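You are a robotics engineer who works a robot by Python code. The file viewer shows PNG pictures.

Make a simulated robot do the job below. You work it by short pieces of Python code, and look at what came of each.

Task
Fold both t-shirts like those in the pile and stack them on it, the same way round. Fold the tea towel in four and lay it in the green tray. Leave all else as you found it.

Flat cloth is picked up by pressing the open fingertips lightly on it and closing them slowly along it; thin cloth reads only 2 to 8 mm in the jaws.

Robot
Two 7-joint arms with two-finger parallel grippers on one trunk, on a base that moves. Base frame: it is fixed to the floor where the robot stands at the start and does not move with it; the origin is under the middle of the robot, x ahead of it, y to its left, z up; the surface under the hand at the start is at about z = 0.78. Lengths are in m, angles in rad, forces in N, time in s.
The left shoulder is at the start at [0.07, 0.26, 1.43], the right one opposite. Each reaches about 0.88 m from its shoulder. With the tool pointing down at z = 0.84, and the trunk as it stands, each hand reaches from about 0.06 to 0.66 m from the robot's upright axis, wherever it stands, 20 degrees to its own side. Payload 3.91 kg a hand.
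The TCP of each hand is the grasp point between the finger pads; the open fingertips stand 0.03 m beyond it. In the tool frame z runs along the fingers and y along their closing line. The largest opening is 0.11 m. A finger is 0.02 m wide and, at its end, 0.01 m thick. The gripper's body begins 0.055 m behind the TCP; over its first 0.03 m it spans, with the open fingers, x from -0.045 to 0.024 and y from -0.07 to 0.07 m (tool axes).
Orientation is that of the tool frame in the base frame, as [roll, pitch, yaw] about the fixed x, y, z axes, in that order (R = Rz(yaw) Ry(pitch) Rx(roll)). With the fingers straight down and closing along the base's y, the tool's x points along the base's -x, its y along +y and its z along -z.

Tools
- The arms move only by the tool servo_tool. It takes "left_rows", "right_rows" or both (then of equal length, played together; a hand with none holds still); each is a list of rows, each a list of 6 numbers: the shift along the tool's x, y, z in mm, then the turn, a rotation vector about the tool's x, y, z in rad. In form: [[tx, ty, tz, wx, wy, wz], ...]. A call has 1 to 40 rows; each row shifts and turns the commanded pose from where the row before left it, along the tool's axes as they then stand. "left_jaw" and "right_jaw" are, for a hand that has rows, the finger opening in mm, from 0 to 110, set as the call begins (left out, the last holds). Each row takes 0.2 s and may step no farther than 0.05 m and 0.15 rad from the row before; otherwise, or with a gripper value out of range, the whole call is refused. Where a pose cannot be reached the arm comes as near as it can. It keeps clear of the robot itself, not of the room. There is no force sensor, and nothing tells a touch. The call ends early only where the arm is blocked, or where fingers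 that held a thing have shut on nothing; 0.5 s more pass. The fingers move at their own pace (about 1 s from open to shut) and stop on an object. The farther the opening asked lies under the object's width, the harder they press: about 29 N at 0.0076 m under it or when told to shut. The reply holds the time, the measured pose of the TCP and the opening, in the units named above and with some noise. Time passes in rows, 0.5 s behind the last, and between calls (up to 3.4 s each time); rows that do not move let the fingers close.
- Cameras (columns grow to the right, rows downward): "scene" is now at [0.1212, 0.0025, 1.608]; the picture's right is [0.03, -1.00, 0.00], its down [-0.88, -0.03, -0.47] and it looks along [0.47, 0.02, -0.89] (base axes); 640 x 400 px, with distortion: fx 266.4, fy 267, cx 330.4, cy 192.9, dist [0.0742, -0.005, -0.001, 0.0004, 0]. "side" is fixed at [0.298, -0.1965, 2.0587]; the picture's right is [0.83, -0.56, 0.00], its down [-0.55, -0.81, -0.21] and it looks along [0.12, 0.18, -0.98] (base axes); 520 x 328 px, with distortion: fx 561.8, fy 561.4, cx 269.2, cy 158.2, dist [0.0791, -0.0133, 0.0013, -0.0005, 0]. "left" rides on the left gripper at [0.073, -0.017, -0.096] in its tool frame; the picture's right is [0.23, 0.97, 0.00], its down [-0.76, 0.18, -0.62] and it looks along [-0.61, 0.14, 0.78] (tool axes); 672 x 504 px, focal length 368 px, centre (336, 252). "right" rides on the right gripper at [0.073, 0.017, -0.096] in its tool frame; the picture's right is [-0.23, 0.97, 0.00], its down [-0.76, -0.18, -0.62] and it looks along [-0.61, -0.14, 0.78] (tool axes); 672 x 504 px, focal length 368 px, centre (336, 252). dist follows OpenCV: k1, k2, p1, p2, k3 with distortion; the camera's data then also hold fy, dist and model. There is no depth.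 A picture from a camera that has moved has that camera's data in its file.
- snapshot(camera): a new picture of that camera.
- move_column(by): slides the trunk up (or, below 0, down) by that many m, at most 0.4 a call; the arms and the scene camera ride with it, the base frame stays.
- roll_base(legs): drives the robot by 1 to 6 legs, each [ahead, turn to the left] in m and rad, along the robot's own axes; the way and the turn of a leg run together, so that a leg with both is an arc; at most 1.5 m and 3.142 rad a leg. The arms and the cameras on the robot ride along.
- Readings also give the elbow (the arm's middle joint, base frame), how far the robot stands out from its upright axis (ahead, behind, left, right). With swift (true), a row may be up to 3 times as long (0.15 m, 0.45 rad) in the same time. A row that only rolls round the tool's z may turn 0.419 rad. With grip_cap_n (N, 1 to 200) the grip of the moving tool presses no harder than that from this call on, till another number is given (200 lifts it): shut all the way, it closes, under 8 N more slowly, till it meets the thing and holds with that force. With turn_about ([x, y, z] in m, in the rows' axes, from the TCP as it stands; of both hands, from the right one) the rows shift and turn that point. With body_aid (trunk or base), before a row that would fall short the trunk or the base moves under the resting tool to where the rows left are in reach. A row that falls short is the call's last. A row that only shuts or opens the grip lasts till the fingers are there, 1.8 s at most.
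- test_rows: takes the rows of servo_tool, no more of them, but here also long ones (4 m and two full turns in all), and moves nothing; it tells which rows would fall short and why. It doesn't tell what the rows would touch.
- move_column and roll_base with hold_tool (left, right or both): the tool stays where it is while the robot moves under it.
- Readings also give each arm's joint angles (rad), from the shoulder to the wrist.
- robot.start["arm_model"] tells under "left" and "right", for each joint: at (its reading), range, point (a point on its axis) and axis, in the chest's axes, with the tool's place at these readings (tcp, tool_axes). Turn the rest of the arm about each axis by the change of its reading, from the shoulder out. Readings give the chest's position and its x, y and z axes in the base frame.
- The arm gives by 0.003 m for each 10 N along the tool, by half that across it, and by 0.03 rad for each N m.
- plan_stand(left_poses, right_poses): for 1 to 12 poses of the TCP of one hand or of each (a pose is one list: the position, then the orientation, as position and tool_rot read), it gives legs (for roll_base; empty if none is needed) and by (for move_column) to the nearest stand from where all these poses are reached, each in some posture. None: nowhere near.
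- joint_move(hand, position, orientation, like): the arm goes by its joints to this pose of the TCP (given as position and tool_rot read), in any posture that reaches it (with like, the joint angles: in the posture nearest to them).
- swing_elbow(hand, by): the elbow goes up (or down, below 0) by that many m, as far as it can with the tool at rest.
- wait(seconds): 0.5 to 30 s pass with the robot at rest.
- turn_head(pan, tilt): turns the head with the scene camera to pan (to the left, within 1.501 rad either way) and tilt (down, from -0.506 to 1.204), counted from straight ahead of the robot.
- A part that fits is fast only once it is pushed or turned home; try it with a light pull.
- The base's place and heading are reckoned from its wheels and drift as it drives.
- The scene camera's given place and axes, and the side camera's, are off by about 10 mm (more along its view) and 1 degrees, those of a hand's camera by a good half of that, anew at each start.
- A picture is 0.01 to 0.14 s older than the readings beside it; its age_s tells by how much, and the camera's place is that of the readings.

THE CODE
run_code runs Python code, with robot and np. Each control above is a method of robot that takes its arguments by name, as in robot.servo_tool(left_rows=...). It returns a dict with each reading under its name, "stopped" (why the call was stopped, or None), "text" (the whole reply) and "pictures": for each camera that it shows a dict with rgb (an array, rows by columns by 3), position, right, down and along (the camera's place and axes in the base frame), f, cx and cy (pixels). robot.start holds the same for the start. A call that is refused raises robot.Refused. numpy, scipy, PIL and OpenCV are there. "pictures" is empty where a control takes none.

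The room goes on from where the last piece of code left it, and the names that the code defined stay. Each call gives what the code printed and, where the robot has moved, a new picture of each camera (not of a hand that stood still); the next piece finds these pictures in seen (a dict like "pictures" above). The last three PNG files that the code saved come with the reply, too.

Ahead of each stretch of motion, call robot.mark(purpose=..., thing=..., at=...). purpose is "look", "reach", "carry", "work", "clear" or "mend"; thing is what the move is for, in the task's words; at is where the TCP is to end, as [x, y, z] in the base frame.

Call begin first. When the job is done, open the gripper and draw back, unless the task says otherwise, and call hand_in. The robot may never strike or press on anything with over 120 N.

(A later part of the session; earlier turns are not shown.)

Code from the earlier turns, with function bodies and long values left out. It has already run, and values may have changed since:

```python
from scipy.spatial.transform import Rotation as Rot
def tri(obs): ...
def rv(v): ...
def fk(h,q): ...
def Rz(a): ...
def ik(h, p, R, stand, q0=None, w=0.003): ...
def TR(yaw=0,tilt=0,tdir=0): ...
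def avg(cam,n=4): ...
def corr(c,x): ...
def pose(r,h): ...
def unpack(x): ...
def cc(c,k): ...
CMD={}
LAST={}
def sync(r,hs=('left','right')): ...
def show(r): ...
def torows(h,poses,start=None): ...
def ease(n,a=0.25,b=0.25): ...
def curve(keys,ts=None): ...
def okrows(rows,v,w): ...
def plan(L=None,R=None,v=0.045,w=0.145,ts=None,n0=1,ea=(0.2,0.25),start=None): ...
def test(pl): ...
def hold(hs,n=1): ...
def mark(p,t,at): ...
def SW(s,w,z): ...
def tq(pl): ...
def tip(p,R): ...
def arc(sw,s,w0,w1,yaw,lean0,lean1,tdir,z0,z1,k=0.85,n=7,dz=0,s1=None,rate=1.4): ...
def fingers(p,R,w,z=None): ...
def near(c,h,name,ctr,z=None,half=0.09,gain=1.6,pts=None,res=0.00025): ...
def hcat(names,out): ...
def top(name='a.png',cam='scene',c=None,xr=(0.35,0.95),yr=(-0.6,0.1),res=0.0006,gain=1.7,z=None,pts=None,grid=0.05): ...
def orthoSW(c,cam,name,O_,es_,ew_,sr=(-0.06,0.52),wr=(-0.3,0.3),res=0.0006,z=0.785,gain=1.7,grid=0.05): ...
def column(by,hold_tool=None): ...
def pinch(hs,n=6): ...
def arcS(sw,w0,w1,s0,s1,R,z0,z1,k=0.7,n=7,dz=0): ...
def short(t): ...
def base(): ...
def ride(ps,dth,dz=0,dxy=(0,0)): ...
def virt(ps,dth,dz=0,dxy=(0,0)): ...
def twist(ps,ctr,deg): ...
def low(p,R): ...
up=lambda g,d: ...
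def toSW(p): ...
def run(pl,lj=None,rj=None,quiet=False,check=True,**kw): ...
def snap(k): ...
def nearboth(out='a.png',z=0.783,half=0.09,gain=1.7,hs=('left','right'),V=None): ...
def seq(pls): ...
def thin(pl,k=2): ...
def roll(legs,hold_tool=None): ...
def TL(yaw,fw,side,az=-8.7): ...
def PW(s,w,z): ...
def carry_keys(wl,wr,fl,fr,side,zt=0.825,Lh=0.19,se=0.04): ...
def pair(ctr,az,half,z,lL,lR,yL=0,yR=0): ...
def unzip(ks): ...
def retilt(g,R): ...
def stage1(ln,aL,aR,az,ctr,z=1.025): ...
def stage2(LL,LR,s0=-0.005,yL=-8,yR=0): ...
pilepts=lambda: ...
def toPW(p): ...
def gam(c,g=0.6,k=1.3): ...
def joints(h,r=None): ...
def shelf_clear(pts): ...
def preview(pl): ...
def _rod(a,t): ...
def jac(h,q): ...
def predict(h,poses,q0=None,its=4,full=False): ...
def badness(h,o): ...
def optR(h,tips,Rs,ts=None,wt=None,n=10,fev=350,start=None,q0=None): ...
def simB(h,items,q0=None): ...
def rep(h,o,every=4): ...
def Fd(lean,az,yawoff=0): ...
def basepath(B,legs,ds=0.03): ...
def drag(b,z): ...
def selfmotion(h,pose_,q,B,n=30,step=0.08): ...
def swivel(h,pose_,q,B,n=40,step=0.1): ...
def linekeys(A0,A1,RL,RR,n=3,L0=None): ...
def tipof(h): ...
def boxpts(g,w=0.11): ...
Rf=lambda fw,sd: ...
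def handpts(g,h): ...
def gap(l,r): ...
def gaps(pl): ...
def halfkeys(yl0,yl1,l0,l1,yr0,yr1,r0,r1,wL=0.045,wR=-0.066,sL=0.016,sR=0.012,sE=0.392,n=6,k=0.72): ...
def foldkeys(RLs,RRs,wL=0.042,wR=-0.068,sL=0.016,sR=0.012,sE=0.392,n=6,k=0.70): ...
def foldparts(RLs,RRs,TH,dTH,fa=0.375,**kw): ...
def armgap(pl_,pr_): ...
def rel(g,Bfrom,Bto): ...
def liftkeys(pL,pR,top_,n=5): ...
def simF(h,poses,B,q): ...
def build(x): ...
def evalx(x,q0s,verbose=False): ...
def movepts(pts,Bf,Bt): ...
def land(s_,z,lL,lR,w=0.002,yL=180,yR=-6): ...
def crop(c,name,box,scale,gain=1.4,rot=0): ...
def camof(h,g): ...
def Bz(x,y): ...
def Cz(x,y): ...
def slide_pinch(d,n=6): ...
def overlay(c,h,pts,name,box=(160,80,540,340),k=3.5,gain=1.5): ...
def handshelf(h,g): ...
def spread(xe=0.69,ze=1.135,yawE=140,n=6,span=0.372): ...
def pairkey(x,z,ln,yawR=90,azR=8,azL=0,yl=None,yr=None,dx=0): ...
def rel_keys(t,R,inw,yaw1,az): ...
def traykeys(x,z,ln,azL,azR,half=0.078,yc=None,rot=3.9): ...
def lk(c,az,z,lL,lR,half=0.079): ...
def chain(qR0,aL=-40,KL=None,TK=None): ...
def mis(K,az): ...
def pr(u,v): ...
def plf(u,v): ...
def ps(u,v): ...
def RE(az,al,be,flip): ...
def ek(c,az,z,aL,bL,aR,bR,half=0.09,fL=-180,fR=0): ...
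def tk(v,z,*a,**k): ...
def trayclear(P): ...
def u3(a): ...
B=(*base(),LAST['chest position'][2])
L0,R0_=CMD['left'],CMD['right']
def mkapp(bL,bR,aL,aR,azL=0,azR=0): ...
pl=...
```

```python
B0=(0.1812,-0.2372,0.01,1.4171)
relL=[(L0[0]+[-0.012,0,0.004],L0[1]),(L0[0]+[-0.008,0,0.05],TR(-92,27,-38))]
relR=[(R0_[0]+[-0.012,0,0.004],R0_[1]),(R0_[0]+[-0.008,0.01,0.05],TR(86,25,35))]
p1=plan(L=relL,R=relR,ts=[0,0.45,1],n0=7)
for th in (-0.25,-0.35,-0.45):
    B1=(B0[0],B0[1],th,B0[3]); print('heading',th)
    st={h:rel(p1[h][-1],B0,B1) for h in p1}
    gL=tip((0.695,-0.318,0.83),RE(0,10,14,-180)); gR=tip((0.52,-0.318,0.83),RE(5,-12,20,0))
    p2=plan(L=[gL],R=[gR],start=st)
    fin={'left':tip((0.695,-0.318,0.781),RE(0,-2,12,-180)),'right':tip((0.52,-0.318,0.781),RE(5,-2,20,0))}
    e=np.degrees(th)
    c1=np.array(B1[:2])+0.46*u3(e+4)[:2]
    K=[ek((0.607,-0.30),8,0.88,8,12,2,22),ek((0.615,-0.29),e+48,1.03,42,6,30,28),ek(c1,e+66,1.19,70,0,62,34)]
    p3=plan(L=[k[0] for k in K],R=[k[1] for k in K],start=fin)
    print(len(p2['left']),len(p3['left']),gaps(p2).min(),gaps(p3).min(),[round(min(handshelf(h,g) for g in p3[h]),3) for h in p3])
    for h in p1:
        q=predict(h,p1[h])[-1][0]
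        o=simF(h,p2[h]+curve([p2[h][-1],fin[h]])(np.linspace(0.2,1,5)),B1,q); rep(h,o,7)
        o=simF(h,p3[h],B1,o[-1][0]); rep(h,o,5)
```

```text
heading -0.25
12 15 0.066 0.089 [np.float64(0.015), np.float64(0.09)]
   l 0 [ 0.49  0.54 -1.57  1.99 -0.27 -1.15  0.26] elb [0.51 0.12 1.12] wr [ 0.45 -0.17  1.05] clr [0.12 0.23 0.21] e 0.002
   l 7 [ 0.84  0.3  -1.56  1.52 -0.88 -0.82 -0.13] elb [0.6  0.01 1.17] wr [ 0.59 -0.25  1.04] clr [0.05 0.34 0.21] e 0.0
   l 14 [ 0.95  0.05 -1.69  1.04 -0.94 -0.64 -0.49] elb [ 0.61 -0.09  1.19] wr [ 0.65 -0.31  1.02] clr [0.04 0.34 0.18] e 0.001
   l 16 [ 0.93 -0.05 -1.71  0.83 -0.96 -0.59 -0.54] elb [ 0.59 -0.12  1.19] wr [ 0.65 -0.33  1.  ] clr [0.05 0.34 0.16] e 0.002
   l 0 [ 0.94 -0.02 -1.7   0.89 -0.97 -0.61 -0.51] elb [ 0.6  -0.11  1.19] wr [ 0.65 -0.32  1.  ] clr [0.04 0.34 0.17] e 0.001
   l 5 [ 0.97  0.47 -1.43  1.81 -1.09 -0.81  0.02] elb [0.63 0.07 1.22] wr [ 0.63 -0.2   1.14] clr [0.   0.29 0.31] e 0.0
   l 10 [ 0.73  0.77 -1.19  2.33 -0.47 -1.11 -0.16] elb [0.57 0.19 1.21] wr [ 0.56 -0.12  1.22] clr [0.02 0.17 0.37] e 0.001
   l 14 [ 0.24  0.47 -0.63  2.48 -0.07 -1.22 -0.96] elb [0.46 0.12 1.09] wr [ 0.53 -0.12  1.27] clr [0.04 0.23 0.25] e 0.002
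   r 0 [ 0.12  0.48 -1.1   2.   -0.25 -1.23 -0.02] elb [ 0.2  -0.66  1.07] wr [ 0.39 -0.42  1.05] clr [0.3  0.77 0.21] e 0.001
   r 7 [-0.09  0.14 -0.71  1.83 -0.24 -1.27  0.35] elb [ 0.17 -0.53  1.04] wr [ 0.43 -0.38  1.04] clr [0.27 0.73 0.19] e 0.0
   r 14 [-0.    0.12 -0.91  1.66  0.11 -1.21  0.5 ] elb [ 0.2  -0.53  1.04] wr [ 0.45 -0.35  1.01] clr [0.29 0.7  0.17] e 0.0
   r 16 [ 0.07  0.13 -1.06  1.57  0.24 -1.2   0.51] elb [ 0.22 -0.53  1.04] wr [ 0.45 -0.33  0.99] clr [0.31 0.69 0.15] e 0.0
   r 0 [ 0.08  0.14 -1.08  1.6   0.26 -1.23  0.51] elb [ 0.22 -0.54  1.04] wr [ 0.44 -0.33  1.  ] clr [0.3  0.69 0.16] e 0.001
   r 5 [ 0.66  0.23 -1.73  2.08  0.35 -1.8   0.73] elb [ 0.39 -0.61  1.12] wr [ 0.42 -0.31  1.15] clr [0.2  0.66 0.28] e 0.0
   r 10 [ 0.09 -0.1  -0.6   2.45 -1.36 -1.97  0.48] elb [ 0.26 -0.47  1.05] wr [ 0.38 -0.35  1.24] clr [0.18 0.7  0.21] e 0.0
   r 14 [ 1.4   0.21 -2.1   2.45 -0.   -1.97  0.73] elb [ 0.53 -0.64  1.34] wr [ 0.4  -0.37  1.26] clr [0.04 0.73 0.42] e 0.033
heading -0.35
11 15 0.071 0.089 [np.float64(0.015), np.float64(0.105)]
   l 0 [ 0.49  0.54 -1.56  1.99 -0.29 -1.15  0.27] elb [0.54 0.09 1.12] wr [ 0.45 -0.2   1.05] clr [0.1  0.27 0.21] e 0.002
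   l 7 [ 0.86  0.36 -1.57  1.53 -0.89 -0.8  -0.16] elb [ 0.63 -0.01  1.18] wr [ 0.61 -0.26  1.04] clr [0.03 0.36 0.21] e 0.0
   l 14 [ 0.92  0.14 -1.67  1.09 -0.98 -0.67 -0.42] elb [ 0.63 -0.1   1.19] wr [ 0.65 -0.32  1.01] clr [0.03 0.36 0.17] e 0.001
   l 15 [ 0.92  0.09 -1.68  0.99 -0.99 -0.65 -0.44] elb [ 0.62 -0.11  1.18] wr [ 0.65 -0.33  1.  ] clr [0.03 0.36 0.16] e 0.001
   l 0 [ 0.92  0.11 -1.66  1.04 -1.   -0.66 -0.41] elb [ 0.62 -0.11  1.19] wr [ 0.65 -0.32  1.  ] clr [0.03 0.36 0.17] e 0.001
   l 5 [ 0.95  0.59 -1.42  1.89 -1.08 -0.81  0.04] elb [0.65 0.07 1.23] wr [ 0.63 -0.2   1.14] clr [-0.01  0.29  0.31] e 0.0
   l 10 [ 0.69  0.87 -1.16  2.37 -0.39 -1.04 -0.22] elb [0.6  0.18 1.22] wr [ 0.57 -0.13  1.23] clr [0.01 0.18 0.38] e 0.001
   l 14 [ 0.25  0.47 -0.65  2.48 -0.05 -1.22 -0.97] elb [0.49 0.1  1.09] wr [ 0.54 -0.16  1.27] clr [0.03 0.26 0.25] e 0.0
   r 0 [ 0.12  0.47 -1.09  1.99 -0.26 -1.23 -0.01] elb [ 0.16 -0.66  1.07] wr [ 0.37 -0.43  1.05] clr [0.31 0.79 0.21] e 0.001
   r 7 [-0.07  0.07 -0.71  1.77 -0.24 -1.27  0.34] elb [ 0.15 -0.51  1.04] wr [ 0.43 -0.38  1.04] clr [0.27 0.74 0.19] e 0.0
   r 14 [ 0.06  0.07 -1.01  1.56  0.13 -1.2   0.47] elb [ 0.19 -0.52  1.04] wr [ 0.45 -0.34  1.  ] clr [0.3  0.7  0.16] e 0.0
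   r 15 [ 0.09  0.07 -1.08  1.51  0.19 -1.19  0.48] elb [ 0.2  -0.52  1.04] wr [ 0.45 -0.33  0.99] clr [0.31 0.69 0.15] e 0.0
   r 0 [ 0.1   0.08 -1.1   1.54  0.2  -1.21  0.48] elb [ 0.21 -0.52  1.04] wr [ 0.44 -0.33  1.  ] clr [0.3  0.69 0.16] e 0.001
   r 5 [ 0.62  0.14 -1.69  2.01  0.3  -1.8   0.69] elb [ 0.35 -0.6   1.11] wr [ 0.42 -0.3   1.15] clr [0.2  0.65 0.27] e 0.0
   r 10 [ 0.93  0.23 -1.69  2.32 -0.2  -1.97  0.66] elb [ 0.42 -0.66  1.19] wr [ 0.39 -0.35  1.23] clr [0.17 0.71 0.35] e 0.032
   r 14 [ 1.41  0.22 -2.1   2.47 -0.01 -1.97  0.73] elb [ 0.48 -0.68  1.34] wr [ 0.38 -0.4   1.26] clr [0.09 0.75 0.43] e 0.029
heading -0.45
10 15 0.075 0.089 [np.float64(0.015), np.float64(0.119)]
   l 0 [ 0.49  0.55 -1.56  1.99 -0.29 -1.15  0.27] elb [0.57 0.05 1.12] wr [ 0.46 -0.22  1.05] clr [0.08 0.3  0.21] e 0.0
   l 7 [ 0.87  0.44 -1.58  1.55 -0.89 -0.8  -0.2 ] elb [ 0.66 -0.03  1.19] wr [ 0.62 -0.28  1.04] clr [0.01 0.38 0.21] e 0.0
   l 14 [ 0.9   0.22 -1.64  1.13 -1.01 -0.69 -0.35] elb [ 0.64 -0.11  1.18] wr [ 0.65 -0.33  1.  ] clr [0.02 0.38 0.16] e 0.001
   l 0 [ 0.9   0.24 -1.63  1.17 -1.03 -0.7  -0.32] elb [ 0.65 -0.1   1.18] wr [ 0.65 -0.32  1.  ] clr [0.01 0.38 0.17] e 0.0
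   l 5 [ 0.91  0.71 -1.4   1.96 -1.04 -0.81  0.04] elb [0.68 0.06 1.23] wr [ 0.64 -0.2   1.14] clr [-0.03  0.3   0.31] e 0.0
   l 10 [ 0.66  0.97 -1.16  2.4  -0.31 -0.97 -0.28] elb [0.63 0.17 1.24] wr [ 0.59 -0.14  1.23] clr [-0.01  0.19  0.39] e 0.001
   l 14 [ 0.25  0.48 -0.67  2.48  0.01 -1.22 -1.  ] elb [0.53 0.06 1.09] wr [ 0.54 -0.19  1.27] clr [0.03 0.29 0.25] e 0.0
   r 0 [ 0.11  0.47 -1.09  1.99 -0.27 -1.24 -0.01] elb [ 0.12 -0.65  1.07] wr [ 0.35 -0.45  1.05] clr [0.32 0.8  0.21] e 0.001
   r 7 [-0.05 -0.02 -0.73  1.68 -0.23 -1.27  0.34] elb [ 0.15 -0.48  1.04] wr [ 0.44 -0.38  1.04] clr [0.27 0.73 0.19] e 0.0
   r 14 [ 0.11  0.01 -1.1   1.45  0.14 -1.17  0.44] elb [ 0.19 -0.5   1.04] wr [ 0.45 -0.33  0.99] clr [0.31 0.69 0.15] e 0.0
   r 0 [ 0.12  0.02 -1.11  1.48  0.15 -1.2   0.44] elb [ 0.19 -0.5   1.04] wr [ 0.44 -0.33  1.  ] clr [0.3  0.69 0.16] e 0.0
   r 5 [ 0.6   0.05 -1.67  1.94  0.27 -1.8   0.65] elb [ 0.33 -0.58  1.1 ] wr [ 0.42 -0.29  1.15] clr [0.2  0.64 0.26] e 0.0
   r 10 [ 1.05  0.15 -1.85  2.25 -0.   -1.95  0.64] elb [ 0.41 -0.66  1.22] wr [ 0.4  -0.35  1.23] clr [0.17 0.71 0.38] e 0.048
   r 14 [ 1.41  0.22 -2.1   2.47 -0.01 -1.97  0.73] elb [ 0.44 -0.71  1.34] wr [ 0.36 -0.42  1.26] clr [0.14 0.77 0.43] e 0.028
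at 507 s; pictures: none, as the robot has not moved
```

```python
for dz in (0.0,-0.05,-0.08):
    B1=(B0[0],B0[1],B0[2],B0[3]+dz); print('dz',dz)
    gL=tip((0.69,-0.312,0.835-dz),RE(25,12,6,-180)); gR=tip((0.52,-0.318,0.835-dz),RE(0,-12,20,0))
    L=[(L0[0]+[-0.012,0,0.004],L0[1]),(L0[0]+[-0.010,0,0.045],TR(-88,26,-40)),tip((0.60,-0.22,0.865-dz*0.7),TR(-122,26,-44)),gL]
    R=[(R0_[0]+[-0.012,0,0.004],R0_[1]),(R0_[0]+[-0.010,0,0.045],TR(92,24,35)),tip((0.505,-0.325,0.85-dz*0.7),TR(48,25,40)),gR]
    p2=plan(L=L,R=R,ts=[0,0.18,0.38,0.69,1])
    st={h:rel(p2[h][-1],B0,B1) for h in p2}
    fin={'left':tip((0.69,-0.312,0.781),RE(25,-2,6,-180)),'right':tip((0.52,-0.318,0.781),RE(0,-2,20,0))}
    st3={h:rel(fin[h],B1,B0) for h in p2}
    K=[ek((0.62,-0.28),25,0.94,18,-10,14,22),ek((0.65,-0.25),62,1.06,52,-20,48,22),ek((0.70,-0.22),84,1.155,78,-22,76,22)]
    p3=plan(L=[k[0] for k in K],R=[k[1] for k in K],start=st3)
    print(len(p2['left']),len(p3['left']),gaps(p2).min(),gap(fin['left'],fin['right']),gaps(p3).min(),[round(min(handshelf(h,g) for g in p3[h]),3) for h in p3])
    for h in p2:
        o=predict(h,p2[h]); rep(h,o,11)
        o=simF(h,[st[h]]+curve([st[h],fin[h]])(np.linspace(0.2,1,5)),B1,o[-1][0]); rep(h,o,7)
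        o=simF(h,p3[h],B0,o[-1][0]); rep(h,o,5)
```

```text
65 -0.28  1.05] clr [0.06 0.32 0.21] e 0.0
   l 0 [ 0.94 -0.15 -1.58  0.88 -0.94 -0.57 -0.34] elb [ 0.55 -0.06  1.2 ] wr [ 0.65 -0.28  1.05] clr [0.06 0.32 0.21] e 0.0
   l 5 [ 0.72 -0.37 -0.84  0.37 -0.55 -1.09 -1.35] elb [ 0.49 -0.13  1.17] wr [ 0.67 -0.31  1.  ] clr [0.12 0.32 0.17] e 0.073
   l 0 [ 0.62 -0.37 -0.72  0.52 -0.22 -1.21 -1.72] elb [ 0.47 -0.13  1.15] wr [ 0.67 -0.31  1.01] clr [0.15 0.32 0.17] e 0.03
   l 5 [ 0.56 -0.36  0.24  1.04 -1.25 -1.64 -1.5 ] elb [ 0.46 -0.1   1.13] wr [ 0.72 -0.17  1.13] clr [0.13 0.32 0.26] e 0.023
   l 10 [ 0.26 -0.36  0.27  1.58 -1.25 -1.18 -1.3 ] elb [ 0.37 -0.1   1.08] wr [ 0.64 -0.11  1.12] clr [0.13 0.32 0.24] e 0.096
   l 15 [ 0.15  0.44 -0.5   2.24 -0.31 -0.79 -0.83] elb [0.33 0.18 1.08] wr [ 0.53 -0.02  1.2 ] clr [0.08 0.17 0.24] e 0.0
   l 18 [ 0.07  0.35 -0.45  2.27 -0.16 -0.76 -1.04] elb [0.3  0.15 1.06] wr [ 0.52 -0.03  1.2 ] clr [0.09 0.2  0.22] e 0.0
   r 0 [ 0.17  0.45 -1.17  1.82 -0.27 -1.2  -0.1 ] elb [ 0.33 -0.63  1.07] wr [ 0.44 -0.35  1.01] clr [0.28 0.71 0.17] e 0.0
   r 11 [ 0.03  0.47 -0.96  2.   -0.35 -1.22  0.09] elb [ 0.29 -0.64  1.07] wr [ 0.43 -0.37  1.05] clr [0.27 0.73 0.21] e 0.0
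   r 22 [-0.18  0.25 -0.72  1.94  0.1  -1.24  0.66] elb [ 0.21 -0.57  1.05] wr [ 0.44 -0.36  1.04] clr [0.27 0.72 0.19] e 0.0
   r 24 [-0.18  0.24 -0.72  1.93  0.13 -1.24  0.67] elb [ 0.21 -0.57  1.05] wr [ 0.44 -0.36  1.04] clr [0.27 0.72 0.19] e 0.0
   r 0 [-0.19  0.23 -0.69  1.93  0.1  -1.24  0.68] elb [ 0.21 -0.56  1.05] wr [ 0.44 -0.36  1.04] clr [0.27 0.72 0.19] e 0.0
   r 5 [ 0.02  0.28 -1.1   1.7   0.5  -1.24  0.66] elb [ 0.28 -0.57  1.05] wr [ 0.44 -0.33  0.99] clr [0.31 0.68 0.15] e 0.0
   r 0 [ 0.04  0.29 -1.14  1.72  0.52 -1.27  0.65] elb [ 0.28 -0.58  1.05] wr [ 0.44 -0.32  0.99] clr [0.3  0.68 0.15] e 0.001
   r 5 [ 0.69  0.39 -1.81  2.17  0.57 -1.83  0.71] elb [ 0.48 -0.61  1.13] wr [ 0.44 -0.31  1.14] clr [0.17 0.66 0.28] e 0.0
   r 10 [ 1.05  0.37 -2.02  2.33  0.16 -1.93  0.72] elb [ 0.56 -0.6   1.23] wr [ 0.43 -0.32  1.19] clr [0.05 0.68 0.35] e 0.0
   r 15 [ 1.48  0.28 -2.25  2.35 -0.44 -1.85  1.14] elb [ 0.62 -0.57  1.36] wr [ 0.47 -0.36  1.2 ] clr [-0.05  0.72  0.37] e 0.001
   r 18 [ 1.58  0.22 -2.32  2.32 -0.6  -1.83  1.32] elb [ 0.63 -0.55  1.4 ] wr [ 0.49 -0.37  1.2 ] clr [-0.06  0.73  0.37] e 0.0
dz -0.05
25 18 0.068 0.07896304199970264 0.081 [np.float64(0.057), np.float64(0.064)]
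   l 0 [ 0.42  0.48 -1.53  1.82 -0.27 -1.14  0.29] elb [0.39 0.17 1.1 ] wr [ 0.43 -0.12  1.  ] clr [0.21 0.18 0.17] e 0.0
   l 11 [ 0.49  0.51 -1.41  2.01 -0.65 -1.14  0.4 ] elb [0.42 0.18 1.12] wr [ 0.44 -0.11  1.07] clr [0.19 0.17 0.23] e 0.001
   l 22 [ 0.98 -0.07 -1.47  1.13 -1.13 -0.67 -0.16] elb [ 0.56 -0.03  1.21] wr [ 0.64 -0.27  1.1 ] clr [0.05 0.32 0.27] e 0.001
   l 24 [ 0.99 -0.1  -1.48  1.06 -1.12 -0.65 -0.2 ] elb [ 0.56 -0.04  1.21] wr [ 0.65 -0.28  1.1 ] clr [0.05 0.32 0.26] e 0.0
   l 0 [ 0.99 -0.12 -1.48  1.04 -1.11 -0.64 -0.22] elb [ 0.56 -0.04  1.17] wr [ 0.65 -0.28  1.05] clr [0.09 0.32 0.21] e 0.0
   l 5 [ 0.72 -0.34 -0.84  0.56 -0.68 -1.22 -1.23] elb [ 0.5  -0.12  1.12] wr [ 0.67 -0.33  1.  ] clr [0.15 0.32 0.17] e 0.002
   l 0 [ 0.71 -0.32 -0.81  0.62 -0.73 -1.24 -1.21] elb [ 0.5  -0.11  1.16] wr [ 0.67 -0.32  1.06] clr [0.12 0.32 0.22] e 0.002
   l 5 [ 0.56 -0.33  0.26  1.07 -1.37 -1.55 -1.36] elb [ 0.47 -0.08  1.13] wr [ 0.72 -0.15  1.13] clr [0.12 0.32 0.26] e 0.039
   l 10 [ 0.67  0.64 -1.    2.03 -0.72 -0.59 -0.13] elb [0.46 0.23 1.18] wr [ 0.59 -0.03  1.19] clr [0.04 0.12 0.34] e 0.001
   l 15 [ 0.26  0.58 -0.79  2.26  0.09 -0.78 -0.91] elb [0.35 0.22 1.11] wr [ 0.52 -0.03  1.2 ] clr [0.08 0.13 0.27] e 0.0
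   l 17 [ 0.22  0.55 -0.77  2.27  0.17 -0.76 -1.02] elb [0.34 0.21 1.1 ] wr [ 0.52 -0.03  1.2 ] clr [0.09 0.14 0.26] e 0.0
   r 0 [ 0.17  0.45 -1.17  1.82 -0.27 -1.2  -0.1 ] elb [ 0.33 -0.63  1.07] wr [ 0.44 -0.35  1.01] clr [0.28 0.71 0.17] e 0.0
   r 11 [-0.01  0.43 -0.85  2.05 -0.5  -1.27  0.14] elb [ 0.27 -0.63  1.06] wr [ 0.43 -0.37  1.07] clr [0.26 0.73 0.22] e 0.0
   r 22 [-0.14  0.28 -0.69  2.09 -0.18 -1.4   0.92] elb [ 0.23 -0.58  1.05] wr [ 0.44 -0.36  1.09] clr [0.23 0.72 0.21] e 0.0
   r 24 [-0.13  0.28 -0.7   2.09 -0.15 -1.41  0.96] elb [ 0.23 -0.58  1.05] wr [ 0.44 -0.36  1.09] clr [0.23 0.72 0.21] e 0.0
   r 0 [-0.15  0.26 -0.67  2.09 -0.16 -1.41  0.93] elb [ 0.22 -0.57  1.  ] wr [ 0.44 -0.36  1.04] clr [0.27 0.72 0.16] e 0.001
   r 5 [ 0.19  0.4  -1.23  1.89  0.04 -1.43  1.24] elb [ 0.33 -0.61  1.02] wr [ 0.44 -0.33  0.99] clr [0.29 0.68 0.15] e 0.0
   r 0 [ 0.2   0.41 -1.23  1.9   0.03 -1.45  1.23] elb [ 0.34 -0.62  1.07] wr [ 0.44 -0.32  1.04] clr [0.26 0.68 0.2 ] e 0.0
   r 5 [ 0.34  0.38 -1.23  2.18 -0.17 -1.84  0.86] elb [ 0.38 -0.6   1.08] wr [ 0.44 -0.31  1.15] clr [0.19 0.66 0.24] e 0.0
   r 10 [ 0.62  0.44 -1.37  2.34 -0.5  -1.92  0.67] elb [ 0.47 -0.62  1.13] wr [ 0.43 -0.33  1.19] clr [0.13 0.68 0.29] e 0.0
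   r 15 [ 1.07  0.43 -1.61  2.34 -1.18 -1.83  1.2 ] elb [ 0.57 -0.62  1.25] wr [ 0.48 -0.37  1.2 ] clr [0.03 0.72 0.37] e 0.0
   r 17 [ 1.13  0.41 -1.66  2.32 -1.28 -1.83  1.31] elb [ 0.58 -0.61  1.26] wr [ 0.49 -0.37  1.2 ] clr [0.01 0.73 0.37] e 0.0
dz -0.08
25 18 0.068 0.07896304199970264 0.081 [np.float64(0.057), np.float64(0.064)]
   l 0 [ 0.42  0.48 -1.53  1.82 -0.27 -1.14  0.29] elb [0.39 0.17 1.1 ] wr [ 0.43 -0.12  1.  ] clr [0.21 0.18 0.17] e 0.0
   l 11 [ 0.49  0.5  -1.37  2.03 -0.74 -1.16  0.46] elb [0.42 0.18 1.11] wr [ 0.44 -0.11  1.08] clr [0.19 0.17 0.24] e 0.002
   l 22 [ 1.   -0.06 -1.41  1.19 -1.24 -0.7  -0.08] elb [ 0.57 -0.03  1.22] wr [ 0.64 -0.27  1.13] clr [0.04 0.32 0.29] e 0.001
   l 24 [ 1.01 -0.09 -1.42  1.14 -1.23 -0.68 -0.13] elb [ 0.57 -0.04  1.22] wr [ 0.65 -0.28  1.13] clr [0.03 0.32 0.29] e 0.0
   l 0 [ 1.02 -0.11 -1.42  1.11 -1.22 -0.67 -0.14] elb [ 0.57 -0.04  1.14] wr [ 0.65 -0.28  1.05] clr [0.1  0.32 0.21] e 0.0
   l 5 [ 0.88 -0.36 -1.04  0.49 -1.07 -1.02 -0.76] elb [ 0.53 -0.13  1.13] wr [ 0.67 -0.33  1.  ] clr [0.13 0.32 0.16] e 0.0
   l 0 [ 0.88 -0.33 -1.03  0.54 -1.1  -1.02 -0.73] elb [ 0.53 -0.12  1.21] wr [ 0.67 -0.32  1.08] clr [0.07 0.32 0.25] e 0.001
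   l 5 [ 0.84  0.16 -0.9   1.31 -1.41 -0.56 -0.38] elb [0.54 0.07 1.18] wr [ 0.7  -0.14  1.16] clr [0.05 0.29 0.32] e 0.0
   l 10 [ 0.45  0.46 -0.57  2.01 -1.05 -0.65 -0.24] elb [0.42 0.18 1.12] wr [ 0.59 -0.03  1.19] clr [0.05 0.17 0.28] e 0.0
   l 15 [ 0.06  0.3  -0.33  2.26 -0.38 -0.78 -0.96] elb [0.3  0.13 1.05] wr [ 0.52 -0.03  1.2 ] clr [0.08 0.22 0.21] e 0.0
   l 17 [ 0.03  0.25 -0.31  2.27 -0.32 -0.77 -1.06] elb [0.29 0.11 1.05] wr [ 0.52 -0.03  1.2 ] clr [0.09 0.23 0.21] e 0.0
   r 0 [ 0.17  0.45 -1.17  1.82 -0.27 -1.2  -0.1 ] elb [ 0.33 -0.63  1.07] wr [ 0.44 -0.35  1.01] clr [0.28 0.71 0.17] e 0.0
   r 11 [-0.04  0.4  -0.78  2.07 -0.58 -1.29  0.16] elb [ 0.26 -0.63  1.06] wr [ 0.43 -0.37  1.07] clr [0.25 0.73 0.22] e 0.0
   r 22 [-0.24 -0.01 -0.27  2.17 -0.87 -1.52  1.12] elb [ 0.19 -0.49  1.04] wr [ 0.44 -0.36  1.12] clr [0.21 0.72 0.2 ] e 0.0
   r 24 [-0.23  0.   -0.28  2.16 -0.86 -1.52  1.18] elb [ 0.2  -0.49  1.04] wr [ 0.44 -0.36  1.12] clr [0.21 0.72 0.2 ] e 0.0
   r 0 [-0.24 -0.01 -0.25  2.16 -0.86 -1.52  1.14] elb [ 0.19 -0.48  0.96] wr [ 0.44 -0.36  1.04] clr [0.27 0.72 0.12] e 0.0
   r 5 [ 0.11  0.31 -0.87  1.95 -0.87 -1.53  1.79] elb [ 0.32 -0.58  0.97] wr [ 0.44 -0.33  0.99] clr [0.3  0.68 0.13] e 0.0
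   r 0 [ 0.1   0.3  -0.84  1.96 -0.88 -1.55  1.76] elb [ 0.31 -0.58  1.05] wr [ 0.44 -0.32  1.07] clr [0.23 0.68 0.21] e 0.0
   r 5 [ 0.    0.11 -0.62  2.16 -0.99 -1.87  1.02] elb [ 0.28 -0.52  1.04] wr [ 0.44 -0.31  1.15] clr [0.19 0.66 0.2 ] e 0.0
   r 10 [ 0.19  0.19 -0.7   2.34 -1.18 -1.91  0.64] elb [ 0.35 -0.55  1.05] wr [ 0.43 -0.33  1.19] clr [0.14 0.68 0.21] e 0.0
   r 15 [ 0.88  0.42 -1.34  2.34 -1.43 -1.82  1.19] elb [ 0.54 -0.62  1.19] wr [ 0.48 -0.37  1.2 ] clr [0.05 0.72 0.35] e 0.001
   r 17 [ 1.02  0.41 -1.49  2.32 -1.44 -1.83  1.31] elb [ 0.56 -0.61  1.23] wr [ 0.49 -0.37  1.2 ] clr [0.04 0.73 0.37] e 0.001
at 507 s; pictures: none, as the robot has not moved
```

```python
def sw(azL,bL,azR,bR,fR=180):
    gL=tip((0.52,-0.312,0.825),RE(azL,10,bL,0)); gR=tip((0.695,-0.318,0.83),RE(azR,-10,bR,fR))
    L=[(L0[0]+[-0.012,0,0.004],L0[1]),(L0[0]+[-0.010,0,0.045],TR(-88,25,-40)),tip((0.505,-0.23,0.845),TR(-55,25,-45)),gL]
    R=[(R0_[0]+[-0.012,0,0.004],R0_[1]),(R0_[0]+[-0.010,0,0.045],TR(92,24,35)),tip((0.60,-0.345,0.85),TR((92+fR+azR)/2,24,35)),gR]
    p2=plan(L=L,R=R,ts=[0,0.18,0.38,0.69,1])
    fin={'left':tip((0.52,-0.312,0.781),RE(azL,-2,bL,0)),'right':tip((0.695,-0.318,0.781),RE(azR,-2,bR,fR))}
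    return p2,fin
def ek2(c,az,z,aL,bL,aR,bR,half=0.09):
    # az: from right hand to left hand; left yaw = az-180, right yaw = az
    return ek(c,az,z,aL,bL,aR,bR,half)
for a in [(-20,15,0,10),(-25,18,10,12)]:
    p2,fin=sw(*a); print(a)
    K=[ek2((0.615,-0.29),160,0.90,14,-30,10,-5),ek2((0.65,-0.26),122,1.03,46,-28,44,8),ek2((0.70,-0.24),96,1.155,78,-24,76,12)]
    p3=plan(L=[k[0] for k in K],R=[k[1] for k in K],start=fin)
    print(len(p2['left']),len(p3['left']),gaps(p2).min(),gap(fin['left'],fin['right']),gaps(p3).min(),[round(min(handshelf(h,g) for g in p3[h]),3) for h in p3])
    for h in p2:
        o=predict(h,p2[h]); rep(h,o,6)
        o=simF(h,curve([p2[h][-1],fin[h]])(np.linspace(0.2,1,5)),B0,o[-1][0]); rep(h,o[-1:],7)
        o=simF(h,p3[h],B0,o[-1][0]); rep(h,o,4)
```

```text
(-20, 15, 0, 10)
23 17 0.069 0.06891218298627742 0.072 [np.float64(0.066), np.float64(0.059)]
   l 0 [ 0.42  0.48 -1.53  1.82 -0.27 -1.14  0.29] elb [0.39 0.17 1.1 ] wr [ 0.43 -0.12  1.  ] clr [0.21 0.18 0.17] e 0.0
   l 6 [ 0.42  0.51 -1.53  1.91 -0.26 -1.16  0.29] elb [0.39 0.18 1.1 ] wr [ 0.42 -0.11  1.02] clr [0.22 0.17 0.19] e 0.001
   l 12 [ 0.28  0.42 -1.24  1.92 -0.48 -1.18  0.67] elb [0.36 0.15 1.08] wr [ 0.43 -0.14  1.04] clr [0.24 0.2  0.21] e 0.0
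   l 18 [ 0.13  0.09 -0.95  1.67 -0.47 -1.31  0.96] elb [0.32 0.03 1.04] wr [ 0.47 -0.23  1.04] clr [0.25 0.31 0.2 ] e 0.0
   l 22 [ 0.12  0.01 -0.92  1.58 -0.41 -1.32  1.01] elb [0.32 0.   1.04] wr [ 0.48 -0.26  1.03] clr [0.25 0.32 0.19] e 0.0
   l 0 [ 0.29 -0.03 -1.28  1.35 -0.18 -1.33  1.1 ] elb [ 0.37 -0.01  1.06] wr [ 0.46 -0.3   0.99] clr [0.24 0.32 0.16] e 0.0
   l 0 [ 0.3  -0.01 -1.3   1.39 -0.17 -1.35  1.11] elb [ 0.37 -0.01  1.06] wr [ 0.46 -0.3   1.  ] clr [0.24 0.32 0.17] e 0.001
   l 4 [ 0.6   0.14 -1.7   1.9  -0.12 -1.79  1.3 ] elb [0.46 0.05 1.1 ] wr [ 0.41 -0.25  1.1 ] clr [0.18 0.3  0.26] e 0.0
   l 8 [ 0.8   0.28 -1.74  2.16 -0.32 -1.87  0.99] elb [0.51 0.1  1.16] wr [ 0.42 -0.19  1.15] clr [0.11 0.25 0.31] e 0.0
   l 12 [ 1.19  0.35 -1.93  2.3  -0.73 -1.85  1.18] elb [0.58 0.13 1.27] wr [ 0.45 -0.12  1.18] clr [-0.02  0.23  0.35] e 0.0
   l 16 [ 1.43  0.3  -2.09  2.31 -1.05 -1.86  1.5 ] elb [0.61 0.12 1.35] wr [ 0.49 -0.08  1.2 ] clr [-0.06  0.24  0.36] e 0.0
   r 0 [ 0.17  0.45 -1.17  1.82 -0.27 -1.2  -0.1 ] elb [ 0.33 -0.63  1.07] wr [ 0.44 -0.35  1.01] clr [0.28 0.71 0.17] e 0.0
   r 6 [ 0.17  0.48 -1.19  1.91 -0.23 -1.22 -0.1 ] elb [ 0.33 -0.65  1.08] wr [ 0.43 -0.36  1.02] clr [0.28 0.71 0.19] e 0.001
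   r 12 [ 0.32  0.52 -1.06  1.89 -0.73 -1.09 -0.25] elb [ 0.38 -0.66  1.1 ] wr [ 0.49 -0.39  1.05] clr [0.2  0.75 0.22] e 0.0
   r 18 [ 0.7   0.37 -1.2   1.45 -1.   -0.77 -0.8 ] elb [ 0.5  -0.61  1.15] wr [ 0.63 -0.37  1.05] clr [0.14 0.74 0.21] e 0.0
   r 22 [ 0.78  0.29 -1.26  1.28 -1.01 -0.7  -0.98] elb [ 0.52 -0.58  1.16] wr [ 0.66 -0.36  1.04] clr [0.12 0.72 0.21] e 0.0
   r 0 [ 0.77  0.18 -1.35  1.05 -0.92 -0.74 -1.08] elb [ 0.52 -0.53  1.15] wr [ 0.66 -0.33  1.  ] clr [0.13 0.69 0.16] e 0.001
   r 0 [ 0.78  0.19 -1.33  1.07 -0.95 -0.75 -1.04] elb [ 0.52 -0.53  1.15] wr [ 0.66 -0.33  1.01] clr [0.12 0.69 0.17] e 0.001
   r 4 [ 0.79  0.31 -0.99  1.48 -1.42 -0.78 -0.36] elb [ 0.53 -0.58  1.17] wr [ 0.66 -0.36  1.13] clr [0.07 0.73 0.3 ] e 0.0
   r 8 [ 0.58  0.52 -0.74  1.95 -1.18 -0.78 -0.11] elb [ 0.46 -0.66  1.15] wr [ 0.6  -0.43  1.18] clr [0.04 0.8  0.31] e 0.0
   r 12 [ 0.16  0.4  -0.51  2.25 -0.33 -1.04 -0.84] elb [ 0.34 -0.63  1.07] wr [ 0.53 -0.42  1.2 ] clr [0.09 0.78 0.23] e 0.0
   r 16 [-0.04  0.04 -0.41  2.3   0.16 -0.91 -1.6 ] elb [ 0.27 -0.5   1.04] wr [ 0.51 -0.4   1.21] clr [0.1  0.76 0.2 ] e 0.001
(-25, 18, 10, 12)
25 19 0.062 0.054402657772028594 0.057 [np.float64(0.066), np.float64(0.059)]
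   l 0 [ 0.42  0.48 -1.53  1.82 -0.27 -1.14  0.29] elb [0.39 0.17 1.1 ] wr [ 0.43 -0.12  1.  ] clr [0.21 0.18 0.17] e 0.0
   l 6 [ 0.42  0.5  -1.55  1.88 -0.24 -1.16  0.28] elb [0.39 0.18 1.1 ] wr [ 0.42 -0.12  1.02] clr [0.22 0.17 0.18] e 0.0
   l 12 [ 0.31  0.47 -1.29  1.95 -0.46 -1.17  0.6 ] elb [0.36 0.17 1.08] wr [ 0.43 -0.13  1.05] clr [0.24 0.18 0.21] e 0.0
   l 18 [ 0.16  0.18 -1.02  1.75 -0.5  -1.26  0.89] elb [0.33 0.07 1.05] wr [ 0.46 -0.21  1.04] clr [0.25 0.28 0.2 ] e 0.0
   l 24 [ 0.14  0.04 -0.97  1.6  -0.41 -1.26  0.98] elb [0.32 0.02 1.04] wr [ 0.47 -0.25  1.03] clr [0.26 0.32 0.19] e 0.0
   l 0 [ 0.31  0.01 -1.35  1.39 -0.13 -1.28  1.04] elb [0.37 0.   1.06] wr [ 0.46 -0.29  0.99] clr [0.24 0.32 0.16] e 0.0
   l 0 [ 0.32  0.02 -1.36  1.41 -0.12 -1.3   1.05] elb [0.37 0.01 1.06] wr [ 0.45 -0.29  1.  ] clr [0.24 0.32 0.16] e 0.0
   l 4 [ 0.6   0.12 -1.74  1.85  0.01 -1.75  1.27] elb [0.46 0.04 1.1 ] wr [ 0.41 -0.26  1.09] clr [0.18 0.31 0.24] e 0.001
   l 8 [ 0.8   0.23 -1.81  2.11 -0.17 -1.88  1.04] elb [0.51 0.09 1.15] wr [ 0.41 -0.21  1.14] clr [0.12 0.27 0.3 ] e 0.0
   l 12 [ 1.09  0.33 -1.93  2.27 -0.45 -1.86  1.01] elb [0.57 0.12 1.24] wr [ 0.44 -0.14  1.17] clr [0.02 0.23 0.34] e 0.0
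   l 16 [ 1.44  0.28 -2.15  2.31 -0.88 -1.85  1.42] elb [0.61 0.11 1.35] wr [ 0.48 -0.09  1.19] clr [-0.06  0.25  0.36] e 0.0
   l 18 [ 1.49  0.27 -2.19  2.31 -0.94 -1.86  1.5 ] elb [0.62 0.11 1.37] wr [ 0.49 -0.08  1.2 ] clr [-0.06  0.25  0.36] e 0.0
   r 0 [ 0.17  0.45 -1.17  1.82 -0.27 -1.2  -0.1 ] elb [ 0.33 -0.63  1.07] wr [ 0.44 -0.35  1.01] clr [0.28 0.71 0.17] e 0.0
   r 6 [ 0.17  0.47 -1.21  1.88 -0.22 -1.21 -0.11] elb [ 0.33 -0.64  1.07] wr [ 0.43 -0.36  1.02] clr [0.28 0.71 0.18] e 0.0
   r 12 [ 0.27  0.52 -1.08  1.94 -0.64 -1.14 -0.21] elb [ 0.36 -0.66  1.09] wr [ 0.47 -0.38  1.05] clr [0.22 0.74 0.22] e 0.0
   r 18 [ 0.64  0.45 -1.2   1.6  -0.93 -0.81 -0.76] elb [ 0.48 -0.63  1.14] wr [ 0.6  -0.39  1.05] clr [0.15 0.75 0.22] e 0.0
   r 24 [ 0.8   0.32 -1.31  1.3  -0.96 -0.64 -1.14] elb [ 0.53 -0.58  1.17] wr [ 0.66 -0.36  1.04] clr [0.11 0.73 0.21] e 0.0
   r 0 [ 0.78  0.21 -1.41  1.1  -0.86 -0.7  -1.23] elb [ 0.52 -0.54  1.15] wr [ 0.65 -0.33  1.  ] clr [0.12 0.7  0.16] e 0.001
   r 0 [ 0.78  0.22 -1.39  1.11 -0.88 -0.71 -1.2 ] elb [ 0.52 -0.54  1.15] wr [ 0.65 -0.33  1.  ] clr [0.12 0.7  0.17] e 0.0
   r 4 [ 0.81  0.26 -1.11  1.34 -1.31 -0.79 -0.6 ] elb [ 0.53 -0.56  1.17] wr [ 0.67 -0.35  1.1 ] clr [0.09 0.71 0.26] e 0.0
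   r 8 [ 0.68  0.46 -0.85  1.79 -1.29 -0.77 -0.17] elb [ 0.49 -0.64  1.16] wr [ 0.63 -0.41  1.16] clr [0.04 0.78 0.32] e 0.0
   r 12 [ 0.4   0.56 -0.64  2.15 -0.84 -0.93 -0.24] elb [ 0.41 -0.68  1.12] wr [ 0.56 -0.44  1.19] clr [0.06 0.8  0.28] e 0.001
   r 16 [-0.01  0.13 -0.44  2.3   0.12 -0.96 -1.48] elb [ 0.28 -0.53  1.04] wr [ 0.51 -0.4   1.21] clr [0.1  0.76 0.2 ] e 0.0
   r 18 [-0.04  0.05 -0.43  2.3   0.18 -0.91 -1.6 ] elb [ 0.27 -0.5   1.04] wr [ 0.51 -0.4   1.21] clr [0.1  0.76 0.2 ] e 0.0
at 507 s; pictures: none, as the robot has not moved
```

```python
p2,fin=sw(-20,15,5,8)
qf={}
for h in p2:
    o=predict(h,p2[h]); qf[h]=simF(h,curve([p2[h][-1],fin[h]])(np.linspace(0.2,1,5)),B0,o[-1][0])[-1][0]
for spec in ([((0.625,-0.30),165,0.85,-12,-32,2,-6),((0.655,-0.275),130,0.94,20,-45,25,0),((0.69,-0.25),106,1.05,58,-42,58,4),((0.71,-0.24),100,1.155,82,-38,78,6)],
             [((0.63,-0.30),168,0.86,-14,-36,2,-6),((0.675,-0.275),132,0.95,22,-48,25,0),((0.71,-0.25),104,1.05,60,-40,58,4),((0.73,-0.24),98,1.155,82,-34,80,8)]):
    K=[ek2(*s) for s in spec]
    p3=plan(L=[k[0] for k in K],R=[k[1] for k in K],start=fin)
    print(len(p3['left']),gaps(p3).min(),[round(min(handshelf(h,g) for g in p3[h]),3) for h in p3])
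    for h in p3: rep(h,simF(h,p3[h],B0,qf[h]),3)
```

```text
22 0.07 [np.float64(0.073), np.float64(0.062)]
   l 0 [ 0.29 -0.01 -1.28  1.38 -0.18 -1.32  1.11] elb [ 0.37 -0.01  1.06] wr [ 0.46 -0.3   1.  ] clr [0.24 0.32 0.16] e 0.0
   l 3 [ 0.36  0.18 -1.44  1.66  0.01 -1.24  1.21] elb [0.38 0.06 1.06] wr [ 0.44 -0.24  1.02] clr [0.23 0.28 0.19] e 0.0
   l 6 [ 0.66  0.31 -1.89  1.88  0.41 -1.22  1.08] elb [0.46 0.12 1.12] wr [ 0.44 -0.18  1.05] clr [0.16 0.23 0.21] e 0.0
   l 9 [ 0.97  0.3  -2.32  1.98  0.78 -1.2   0.75] elb [0.54 0.12 1.19] wr [ 0.45 -0.14  1.08] clr [0.07 0.24 0.23] e 0.0
   l 12 [ 1.08  0.27 -2.53  2.05  1.35 -1.12  0.02] elb [0.56 0.11 1.22] wr [ 0.47 -0.1   1.1 ] clr [0.04 0.24 0.24] e 0.0
   l 15 [ 1.14  0.39 -2.5   2.12  1.43 -0.93 -0.49] elb [0.56 0.16 1.24] wr [ 0.49 -0.06  1.13] clr [0.02 0.2  0.27] e 0.0
   l 18 [ 1.02  0.52 -2.21  2.21  1.43 -0.75 -1.01] elb [0.53 0.2  1.22] wr [ 0.5  -0.05  1.16] clr [0.05 0.16 0.29] e 0.001
   l 21 [ 1.02  0.55 -2.16  2.25  1.43 -0.69 -1.14] elb [0.52 0.2  1.22] wr [ 0.5  -0.05  1.18] clr [0.05 0.15 0.3 ] e 0.0
   r 0 [ 0.8   0.17 -1.36  1.01 -0.97 -0.68 -1.13] elb [ 0.53 -0.52  1.16] wr [ 0.67 -0.33  1.  ] clr [0.12 0.7  0.17] e 0.0
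   r 3 [ 0.83  0.17 -1.23  1.06 -1.16 -0.77 -0.85] elb [ 0.54 -0.52  1.17] wr [ 0.68 -0.33  1.05] clr [0.1  0.69 0.21] e 0.001
   r 6 [ 0.79  0.26 -1.04  1.31 -1.32 -0.82 -0.45] elb [ 0.53 -0.56  1.17] wr [ 0.68 -0.35  1.1 ] clr [0.09 0.72 0.26] e 0.0
   r 9 [ 0.69  0.39 -0.88  1.6  -1.29 -0.83 -0.15] elb [ 0.5  -0.61  1.15] wr [ 0.65 -0.4   1.13] clr [0.07 0.76 0.3 ] e 0.0
   r 12 [ 0.53  0.49 -0.8   1.9  -0.98 -0.98 -0.15] elb [ 0.45 -0.65  1.13] wr [ 0.6  -0.41  1.15] clr [0.07 0.78 0.29] e 0.0
   r 15 [ 0.34  0.54 -0.93  2.12  0.1  -1.09 -0.85] elb [ 0.38 -0.66  1.1 ] wr [ 0.54 -0.4   1.16] clr [0.11 0.77 0.26] e 0.0
   r 18 [ 0.25  0.39 -0.96  2.21  0.74 -0.93 -1.51] elb [ 0.36 -0.61  1.07] wr [ 0.52 -0.39  1.19] clr [0.1  0.75 0.23] e 0.0
   r 21 [ 0.24  0.34 -0.94  2.24  0.81 -0.86 -1.63] elb [ 0.36 -0.6   1.07] wr [ 0.52 -0.39  1.2 ] clr [0.09 0.75 0.23] e 0.0
23 0.071 [np.float64(0.069), np.float64(0.065)]
   l 0 [ 0.29 -0.02 -1.29  1.37 -0.17 -1.32  1.11] elb [ 0.37 -0.01  1.06] wr [ 0.46 -0.3   1.  ] clr [0.24 0.32 0.16] e 0.0
   l 3 [ 0.37  0.14 -1.48  1.62  0.04 -1.27  1.23] elb [0.39 0.05 1.07] wr [ 0.44 -0.25  1.02] clr [0.23 0.3  0.18] e 0.0
   l 6 [ 0.71  0.23 -2.04  1.83  0.61 -1.24  1.21] elb [0.48 0.09 1.12] wr [ 0.43 -0.2   1.05] clr [0.15 0.26 0.2 ] e 0.0
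   l 9 [ 1.03  0.18 -2.45  1.93  0.88 -1.27  0.97] elb [0.56 0.08 1.2 ] wr [ 0.45 -0.15  1.07] clr [0.06 0.28 0.23] e 0.0
   l 12 [ 1.1   0.24 -2.53  1.99  1.23 -1.16  0.3 ] elb [0.57 0.1  1.22] wr [ 0.47 -0.11  1.09] clr [0.03 0.26 0.24] e 0.0
   l 15 [ 1.16  0.33 -2.53  2.04  1.35 -1.   -0.23] elb [0.57 0.14 1.25] wr [ 0.5  -0.08  1.12] clr [0.01 0.22 0.25] e 0.0
   l 18 [ 1.13  0.46 -2.37  2.11  1.42 -0.84 -0.76] elb [0.55 0.18 1.25] wr [ 0.52 -0.06  1.15] clr [0.01 0.18 0.28] e 0.0
   l 21 [ 1.07  0.52 -2.18  2.18  1.42 -0.76 -1.05] elb [0.54 0.2  1.24] wr [ 0.52 -0.05  1.18] clr [0.03 0.16 0.3 ] e 0.001
   l 22 [ 1.07  0.52 -2.17  2.18  1.43 -0.75 -1.07] elb [0.54 0.2  1.24] wr [ 0.52 -0.05  1.18] clr [0.03 0.16 0.3 ] e 0.0
   r 0 [ 0.8   0.17 -1.36  1.01 -0.97 -0.68 -1.13] elb [ 0.53 -0.52  1.16] wr [ 0.67 -0.33  1.  ] clr [0.12 0.7  0.17] e 0.0
   r 3 [ 0.85  0.16 -1.22  1.07 -1.21 -0.76 -0.84] elb [ 0.55 -0.52  1.18] wr [ 0.69 -0.32  1.06] clr [0.09 0.69 0.22] e 0.0
   r 6 [ 0.83  0.25 -1.03  1.29 -1.34 -0.79 -0.47] elb [ 0.54 -0.56  1.18] wr [ 0.69 -0.35  1.11] clr [0.08 0.72 0.28] e 0.0
   r 9 [ 0.75  0.38 -0.88  1.53 -1.3  -0.79 -0.21] elb [ 0.51 -0.61  1.17] wr [ 0.67 -0.4   1.14] clr [0.06 0.76 0.31] e 0.0
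   r 12 [ 0.59  0.47 -0.8   1.82 -1.04 -0.94 -0.14] elb [ 0.47 -0.64  1.14] wr [ 0.62 -0.41  1.16] clr [0.06 0.78 0.3 ] e 0.0
   r 15 [ 0.41  0.54 -0.92  2.05 -0.14 -1.1  -0.64] elb [ 0.41 -0.67  1.12] wr [ 0.57 -0.4   1.16] clr [0.1  0.77 0.28] e 0.0
   r 18 [ 0.36  0.46 -1.08  2.14  0.74 -0.94 -1.35] elb [ 0.39 -0.64  1.09] wr [ 0.54 -0.39  1.18] clr [0.1  0.76 0.25] e 0.001
   r 21 [ 0.35  0.41 -1.06  2.18  0.85 -0.83 -1.5 ] elb [ 0.39 -0.62  1.09] wr [ 0.53 -0.39  1.19] clr [0.09 0.75 0.25] e 0.001
   r 22 [ 0.35  0.41 -1.06  2.18  0.85 -0.82 -1.5 ] elb [ 0.39 -0.62  1.09] wr [ 0.53 -0.39  1.19] clr [0.09 0.75 0.25] e 0.0
at 507 s; pictures: none, as the robot has not moved
```

```python
pos=[((0.625,-0.30),165,0.85),((0.66,-0.275),132,0.94),((0.695,-0.25),110,1.05),((0.715,-0.24),102,1.155)]
rr=[(2,-6),(25,0),(58,4),(78,6)]
def mk3(x):
    K=[ek2(*pos[i],x[2*i],x[2*i+1],*rr[i]) for i in range(4)]
    return K
def cost(x):
    K=mk3(x); ps_=curve([fin['left']]+[k[0] for k in K],[0,0.2,0.48,0.76,1])(np.linspace(0,1,17)[1:])
    o=simF('left',ps_,B0,qf['left']); q=np.array([a[0] for a in o])
    c=max(0,0.09-min(shelf_clear(a[1])[0] for a in o))*300+sum(a[2] for a in o)*50+max(0,-1.3-q[:,5].min())*30+max(0,np.abs(q[:,4]).max()-1.0)*5
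    c+=np.abs(np.diff(q,axis=0)).sum()*0.3+sum(((x[2*i+1]+33)/12)**2*w for i,w in enumerate((0.2,0.4,0.7,1)))+max(0,0.05-handshelf('left',K[3][0]))*300
    return c
rng=np.random.default_rng(0); x=np.array([-5,-32,30,-38,62,-33,80,-28.]); cb=cost(x)
import time; t0=time.time()
while time.time()-t0<25:
    y=x+rng.normal(0,3,8)*(rng.random(8)<0.5); y[6]=min(y[6],84); c=cost(y)
    if c<cb: x,cb=y,c
print(np.round(x),cb)
K=mk3(x); p3=plan(L=[k[0] for k in K],R=[k[1] for k in K],start=fin,ts=[0,0.2,0.48,0.76,1])
print(len(p3['left']),gaps(p3).min(),[round(min(handshelf(h,g) for g in p3[h]),3) for h in p3])
for h in p3: rep(h,simF(h,p3[h],B0,qf[h]),3)
XL=x.copy()
```

```text
[-16. -27.   9. -39.  39. -36.  73. -36.] 2.45767340946342
24 0.069 [np.float64(0.055), np.float64(0.062)]
   l 0 [ 0.29 -0.02 -1.28  1.37 -0.18 -1.32  1.1 ] elb [ 0.37 -0.01  1.06] wr [ 0.46 -0.3   1.  ] clr [0.25 0.32 0.16] e 0.0
   l 3 [ 0.27  0.1  -1.26  1.57 -0.15 -1.26  1.14] elb [0.36 0.04 1.05] wr [ 0.46 -0.25  1.02] clr [0.25 0.31 0.18] e 0.0
   l 6 [ 0.28  0.29 -1.26  1.83 -0.11 -1.16  1.13] elb [0.36 0.11 1.06] wr [ 0.46 -0.19  1.05] clr [0.25 0.24 0.21] e 0.002
   l 9 [ 0.43  0.43 -1.29  1.98 -0.26 -1.16  0.96] elb [0.4  0.16 1.1 ] wr [ 0.48 -0.14  1.09] clr [0.19 0.19 0.25] e 0.0
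   l 12 [ 0.59  0.53 -1.34  2.1  -0.31 -1.17  0.74] elb [0.44 0.19 1.14] wr [ 0.5  -0.11  1.13] clr [0.14 0.16 0.3 ] e 0.0
   l 15 [ 0.73  0.61 -1.39  2.2  -0.23 -1.18  0.42] elb [0.47 0.22 1.18] wr [ 0.51 -0.08  1.18] clr [0.09 0.13 0.34] e 0.0
   l 18 [ 0.55  0.58 -1.38  2.27  0.72 -1.08 -0.83] elb [0.43 0.21 1.14] wr [ 0.51 -0.07  1.2 ] clr [0.1  0.14 0.3 ] e 0.0
   l 21 [ 0.51  0.56 -1.33  2.3   0.84 -0.93 -1.15] elb [0.42 0.21 1.13] wr [ 0.5  -0.06  1.21] clr [0.09 0.14 0.29] e 0.002
   l 23 [ 0.51  0.57 -1.33  2.31  0.84 -0.9  -1.18] elb [0.42 0.21 1.13] wr [ 0.5  -0.06  1.21] clr [0.09 0.14 0.29] e 0.0
   r 0 [ 0.8   0.16 -1.36  1.01 -0.96 -0.68 -1.13] elb [ 0.53 -0.52  1.16] wr [ 0.67 -0.33  1.  ] clr [0.12 0.7  0.17] e 0.0
   r 3 [ 0.82  0.17 -1.27  1.04 -1.09 -0.74 -0.95] elb [ 0.54 -0.52  1.17] wr [ 0.68 -0.33  1.03] clr [0.11 0.69 0.2 ] e 0.0
   r 6 [ 0.82  0.21 -1.1   1.19 -1.29 -0.81 -0.57] elb [ 0.54 -0.54  1.17] wr [ 0.68 -0.34  1.08] clr [0.09 0.71 0.25] e 0.0
   r 9 [ 0.72  0.37 -0.92  1.51 -1.29 -0.81 -0.26] elb [ 0.51 -0.6   1.16] wr [ 0.66 -0.39  1.12] clr [0.08 0.76 0.29] e 0.0
   r 12 [ 0.58  0.48 -0.8   1.83 -1.06 -0.91 -0.16] elb [ 0.46 -0.65  1.14] wr [ 0.62 -0.41  1.15] clr [0.06 0.78 0.3 ] e 0.0
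   r 15 [ 0.36  0.53 -0.8   2.07 -0.28 -1.02 -0.64] elb [ 0.39 -0.67  1.11] wr [ 0.56 -0.41  1.16] clr [0.1  0.78 0.27] e 0.0
   r 18 [ 0.24  0.44 -0.83  2.18  0.36 -0.96 -1.24] elb [ 0.36 -0.63  1.08] wr [ 0.54 -0.41  1.18] clr [0.1  0.77 0.24] e 0.0
   r 21 [ 0.2   0.34 -0.81  2.22  0.55 -0.88 -1.48] elb [ 0.35 -0.6   1.07] wr [ 0.53 -0.4   1.2 ] clr [0.09 0.76 0.23] e 0.002
   r 23 [ 0.2   0.33 -0.8   2.23  0.57 -0.87 -1.51] elb [ 0.35 -0.59  1.06] wr [ 0.53 -0.4   1.2 ] clr [0.09 0.76 0.22] e 0.0
at 507 s; pictures: none, as the robot has not moved
```

```python
mark('mend','tea towel',p2['right'][-1][0])
r=run(p2,lj=44,rj=44,grip_cap_n=200)
near(snap('right'),'right','a1.png',(0.70,-0.32),z=0.79,gain=2.0,half=0.08)
near(snap('left'),'left','a2.png',(0.52,-0.31),z=0.79,gain=2.0,half=0.08)
hcat(['a1.png','a2.png'],'a.png')
```

```text
t 512.9 stopped None base [0.1812, -0.2372, 0.01] chest z 1.4168
  left [ 0.5148 -0.3059  0.8542] w 0.0435 err [ 0.4 -1.3  0.7] [-0.003  0.003 -0.002] elbow [0.314, -0.001, 1.043] q [ 0.12  0.   -0.91  1.58 -0.41 -1.32  1.  ]
  right [ 0.6918 -0.3247  0.8601] w 0.044 err [ 0.5 -1.2  0.8] [-0.001 -0.003  0.003] elbow [0.529, -0.571, 1.165] q [ 0.8   0.28 -1.25  1.24 -1.06 -0.64 -1.07]
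at 513 s; pictures: scene, right, left, side, a.png
```

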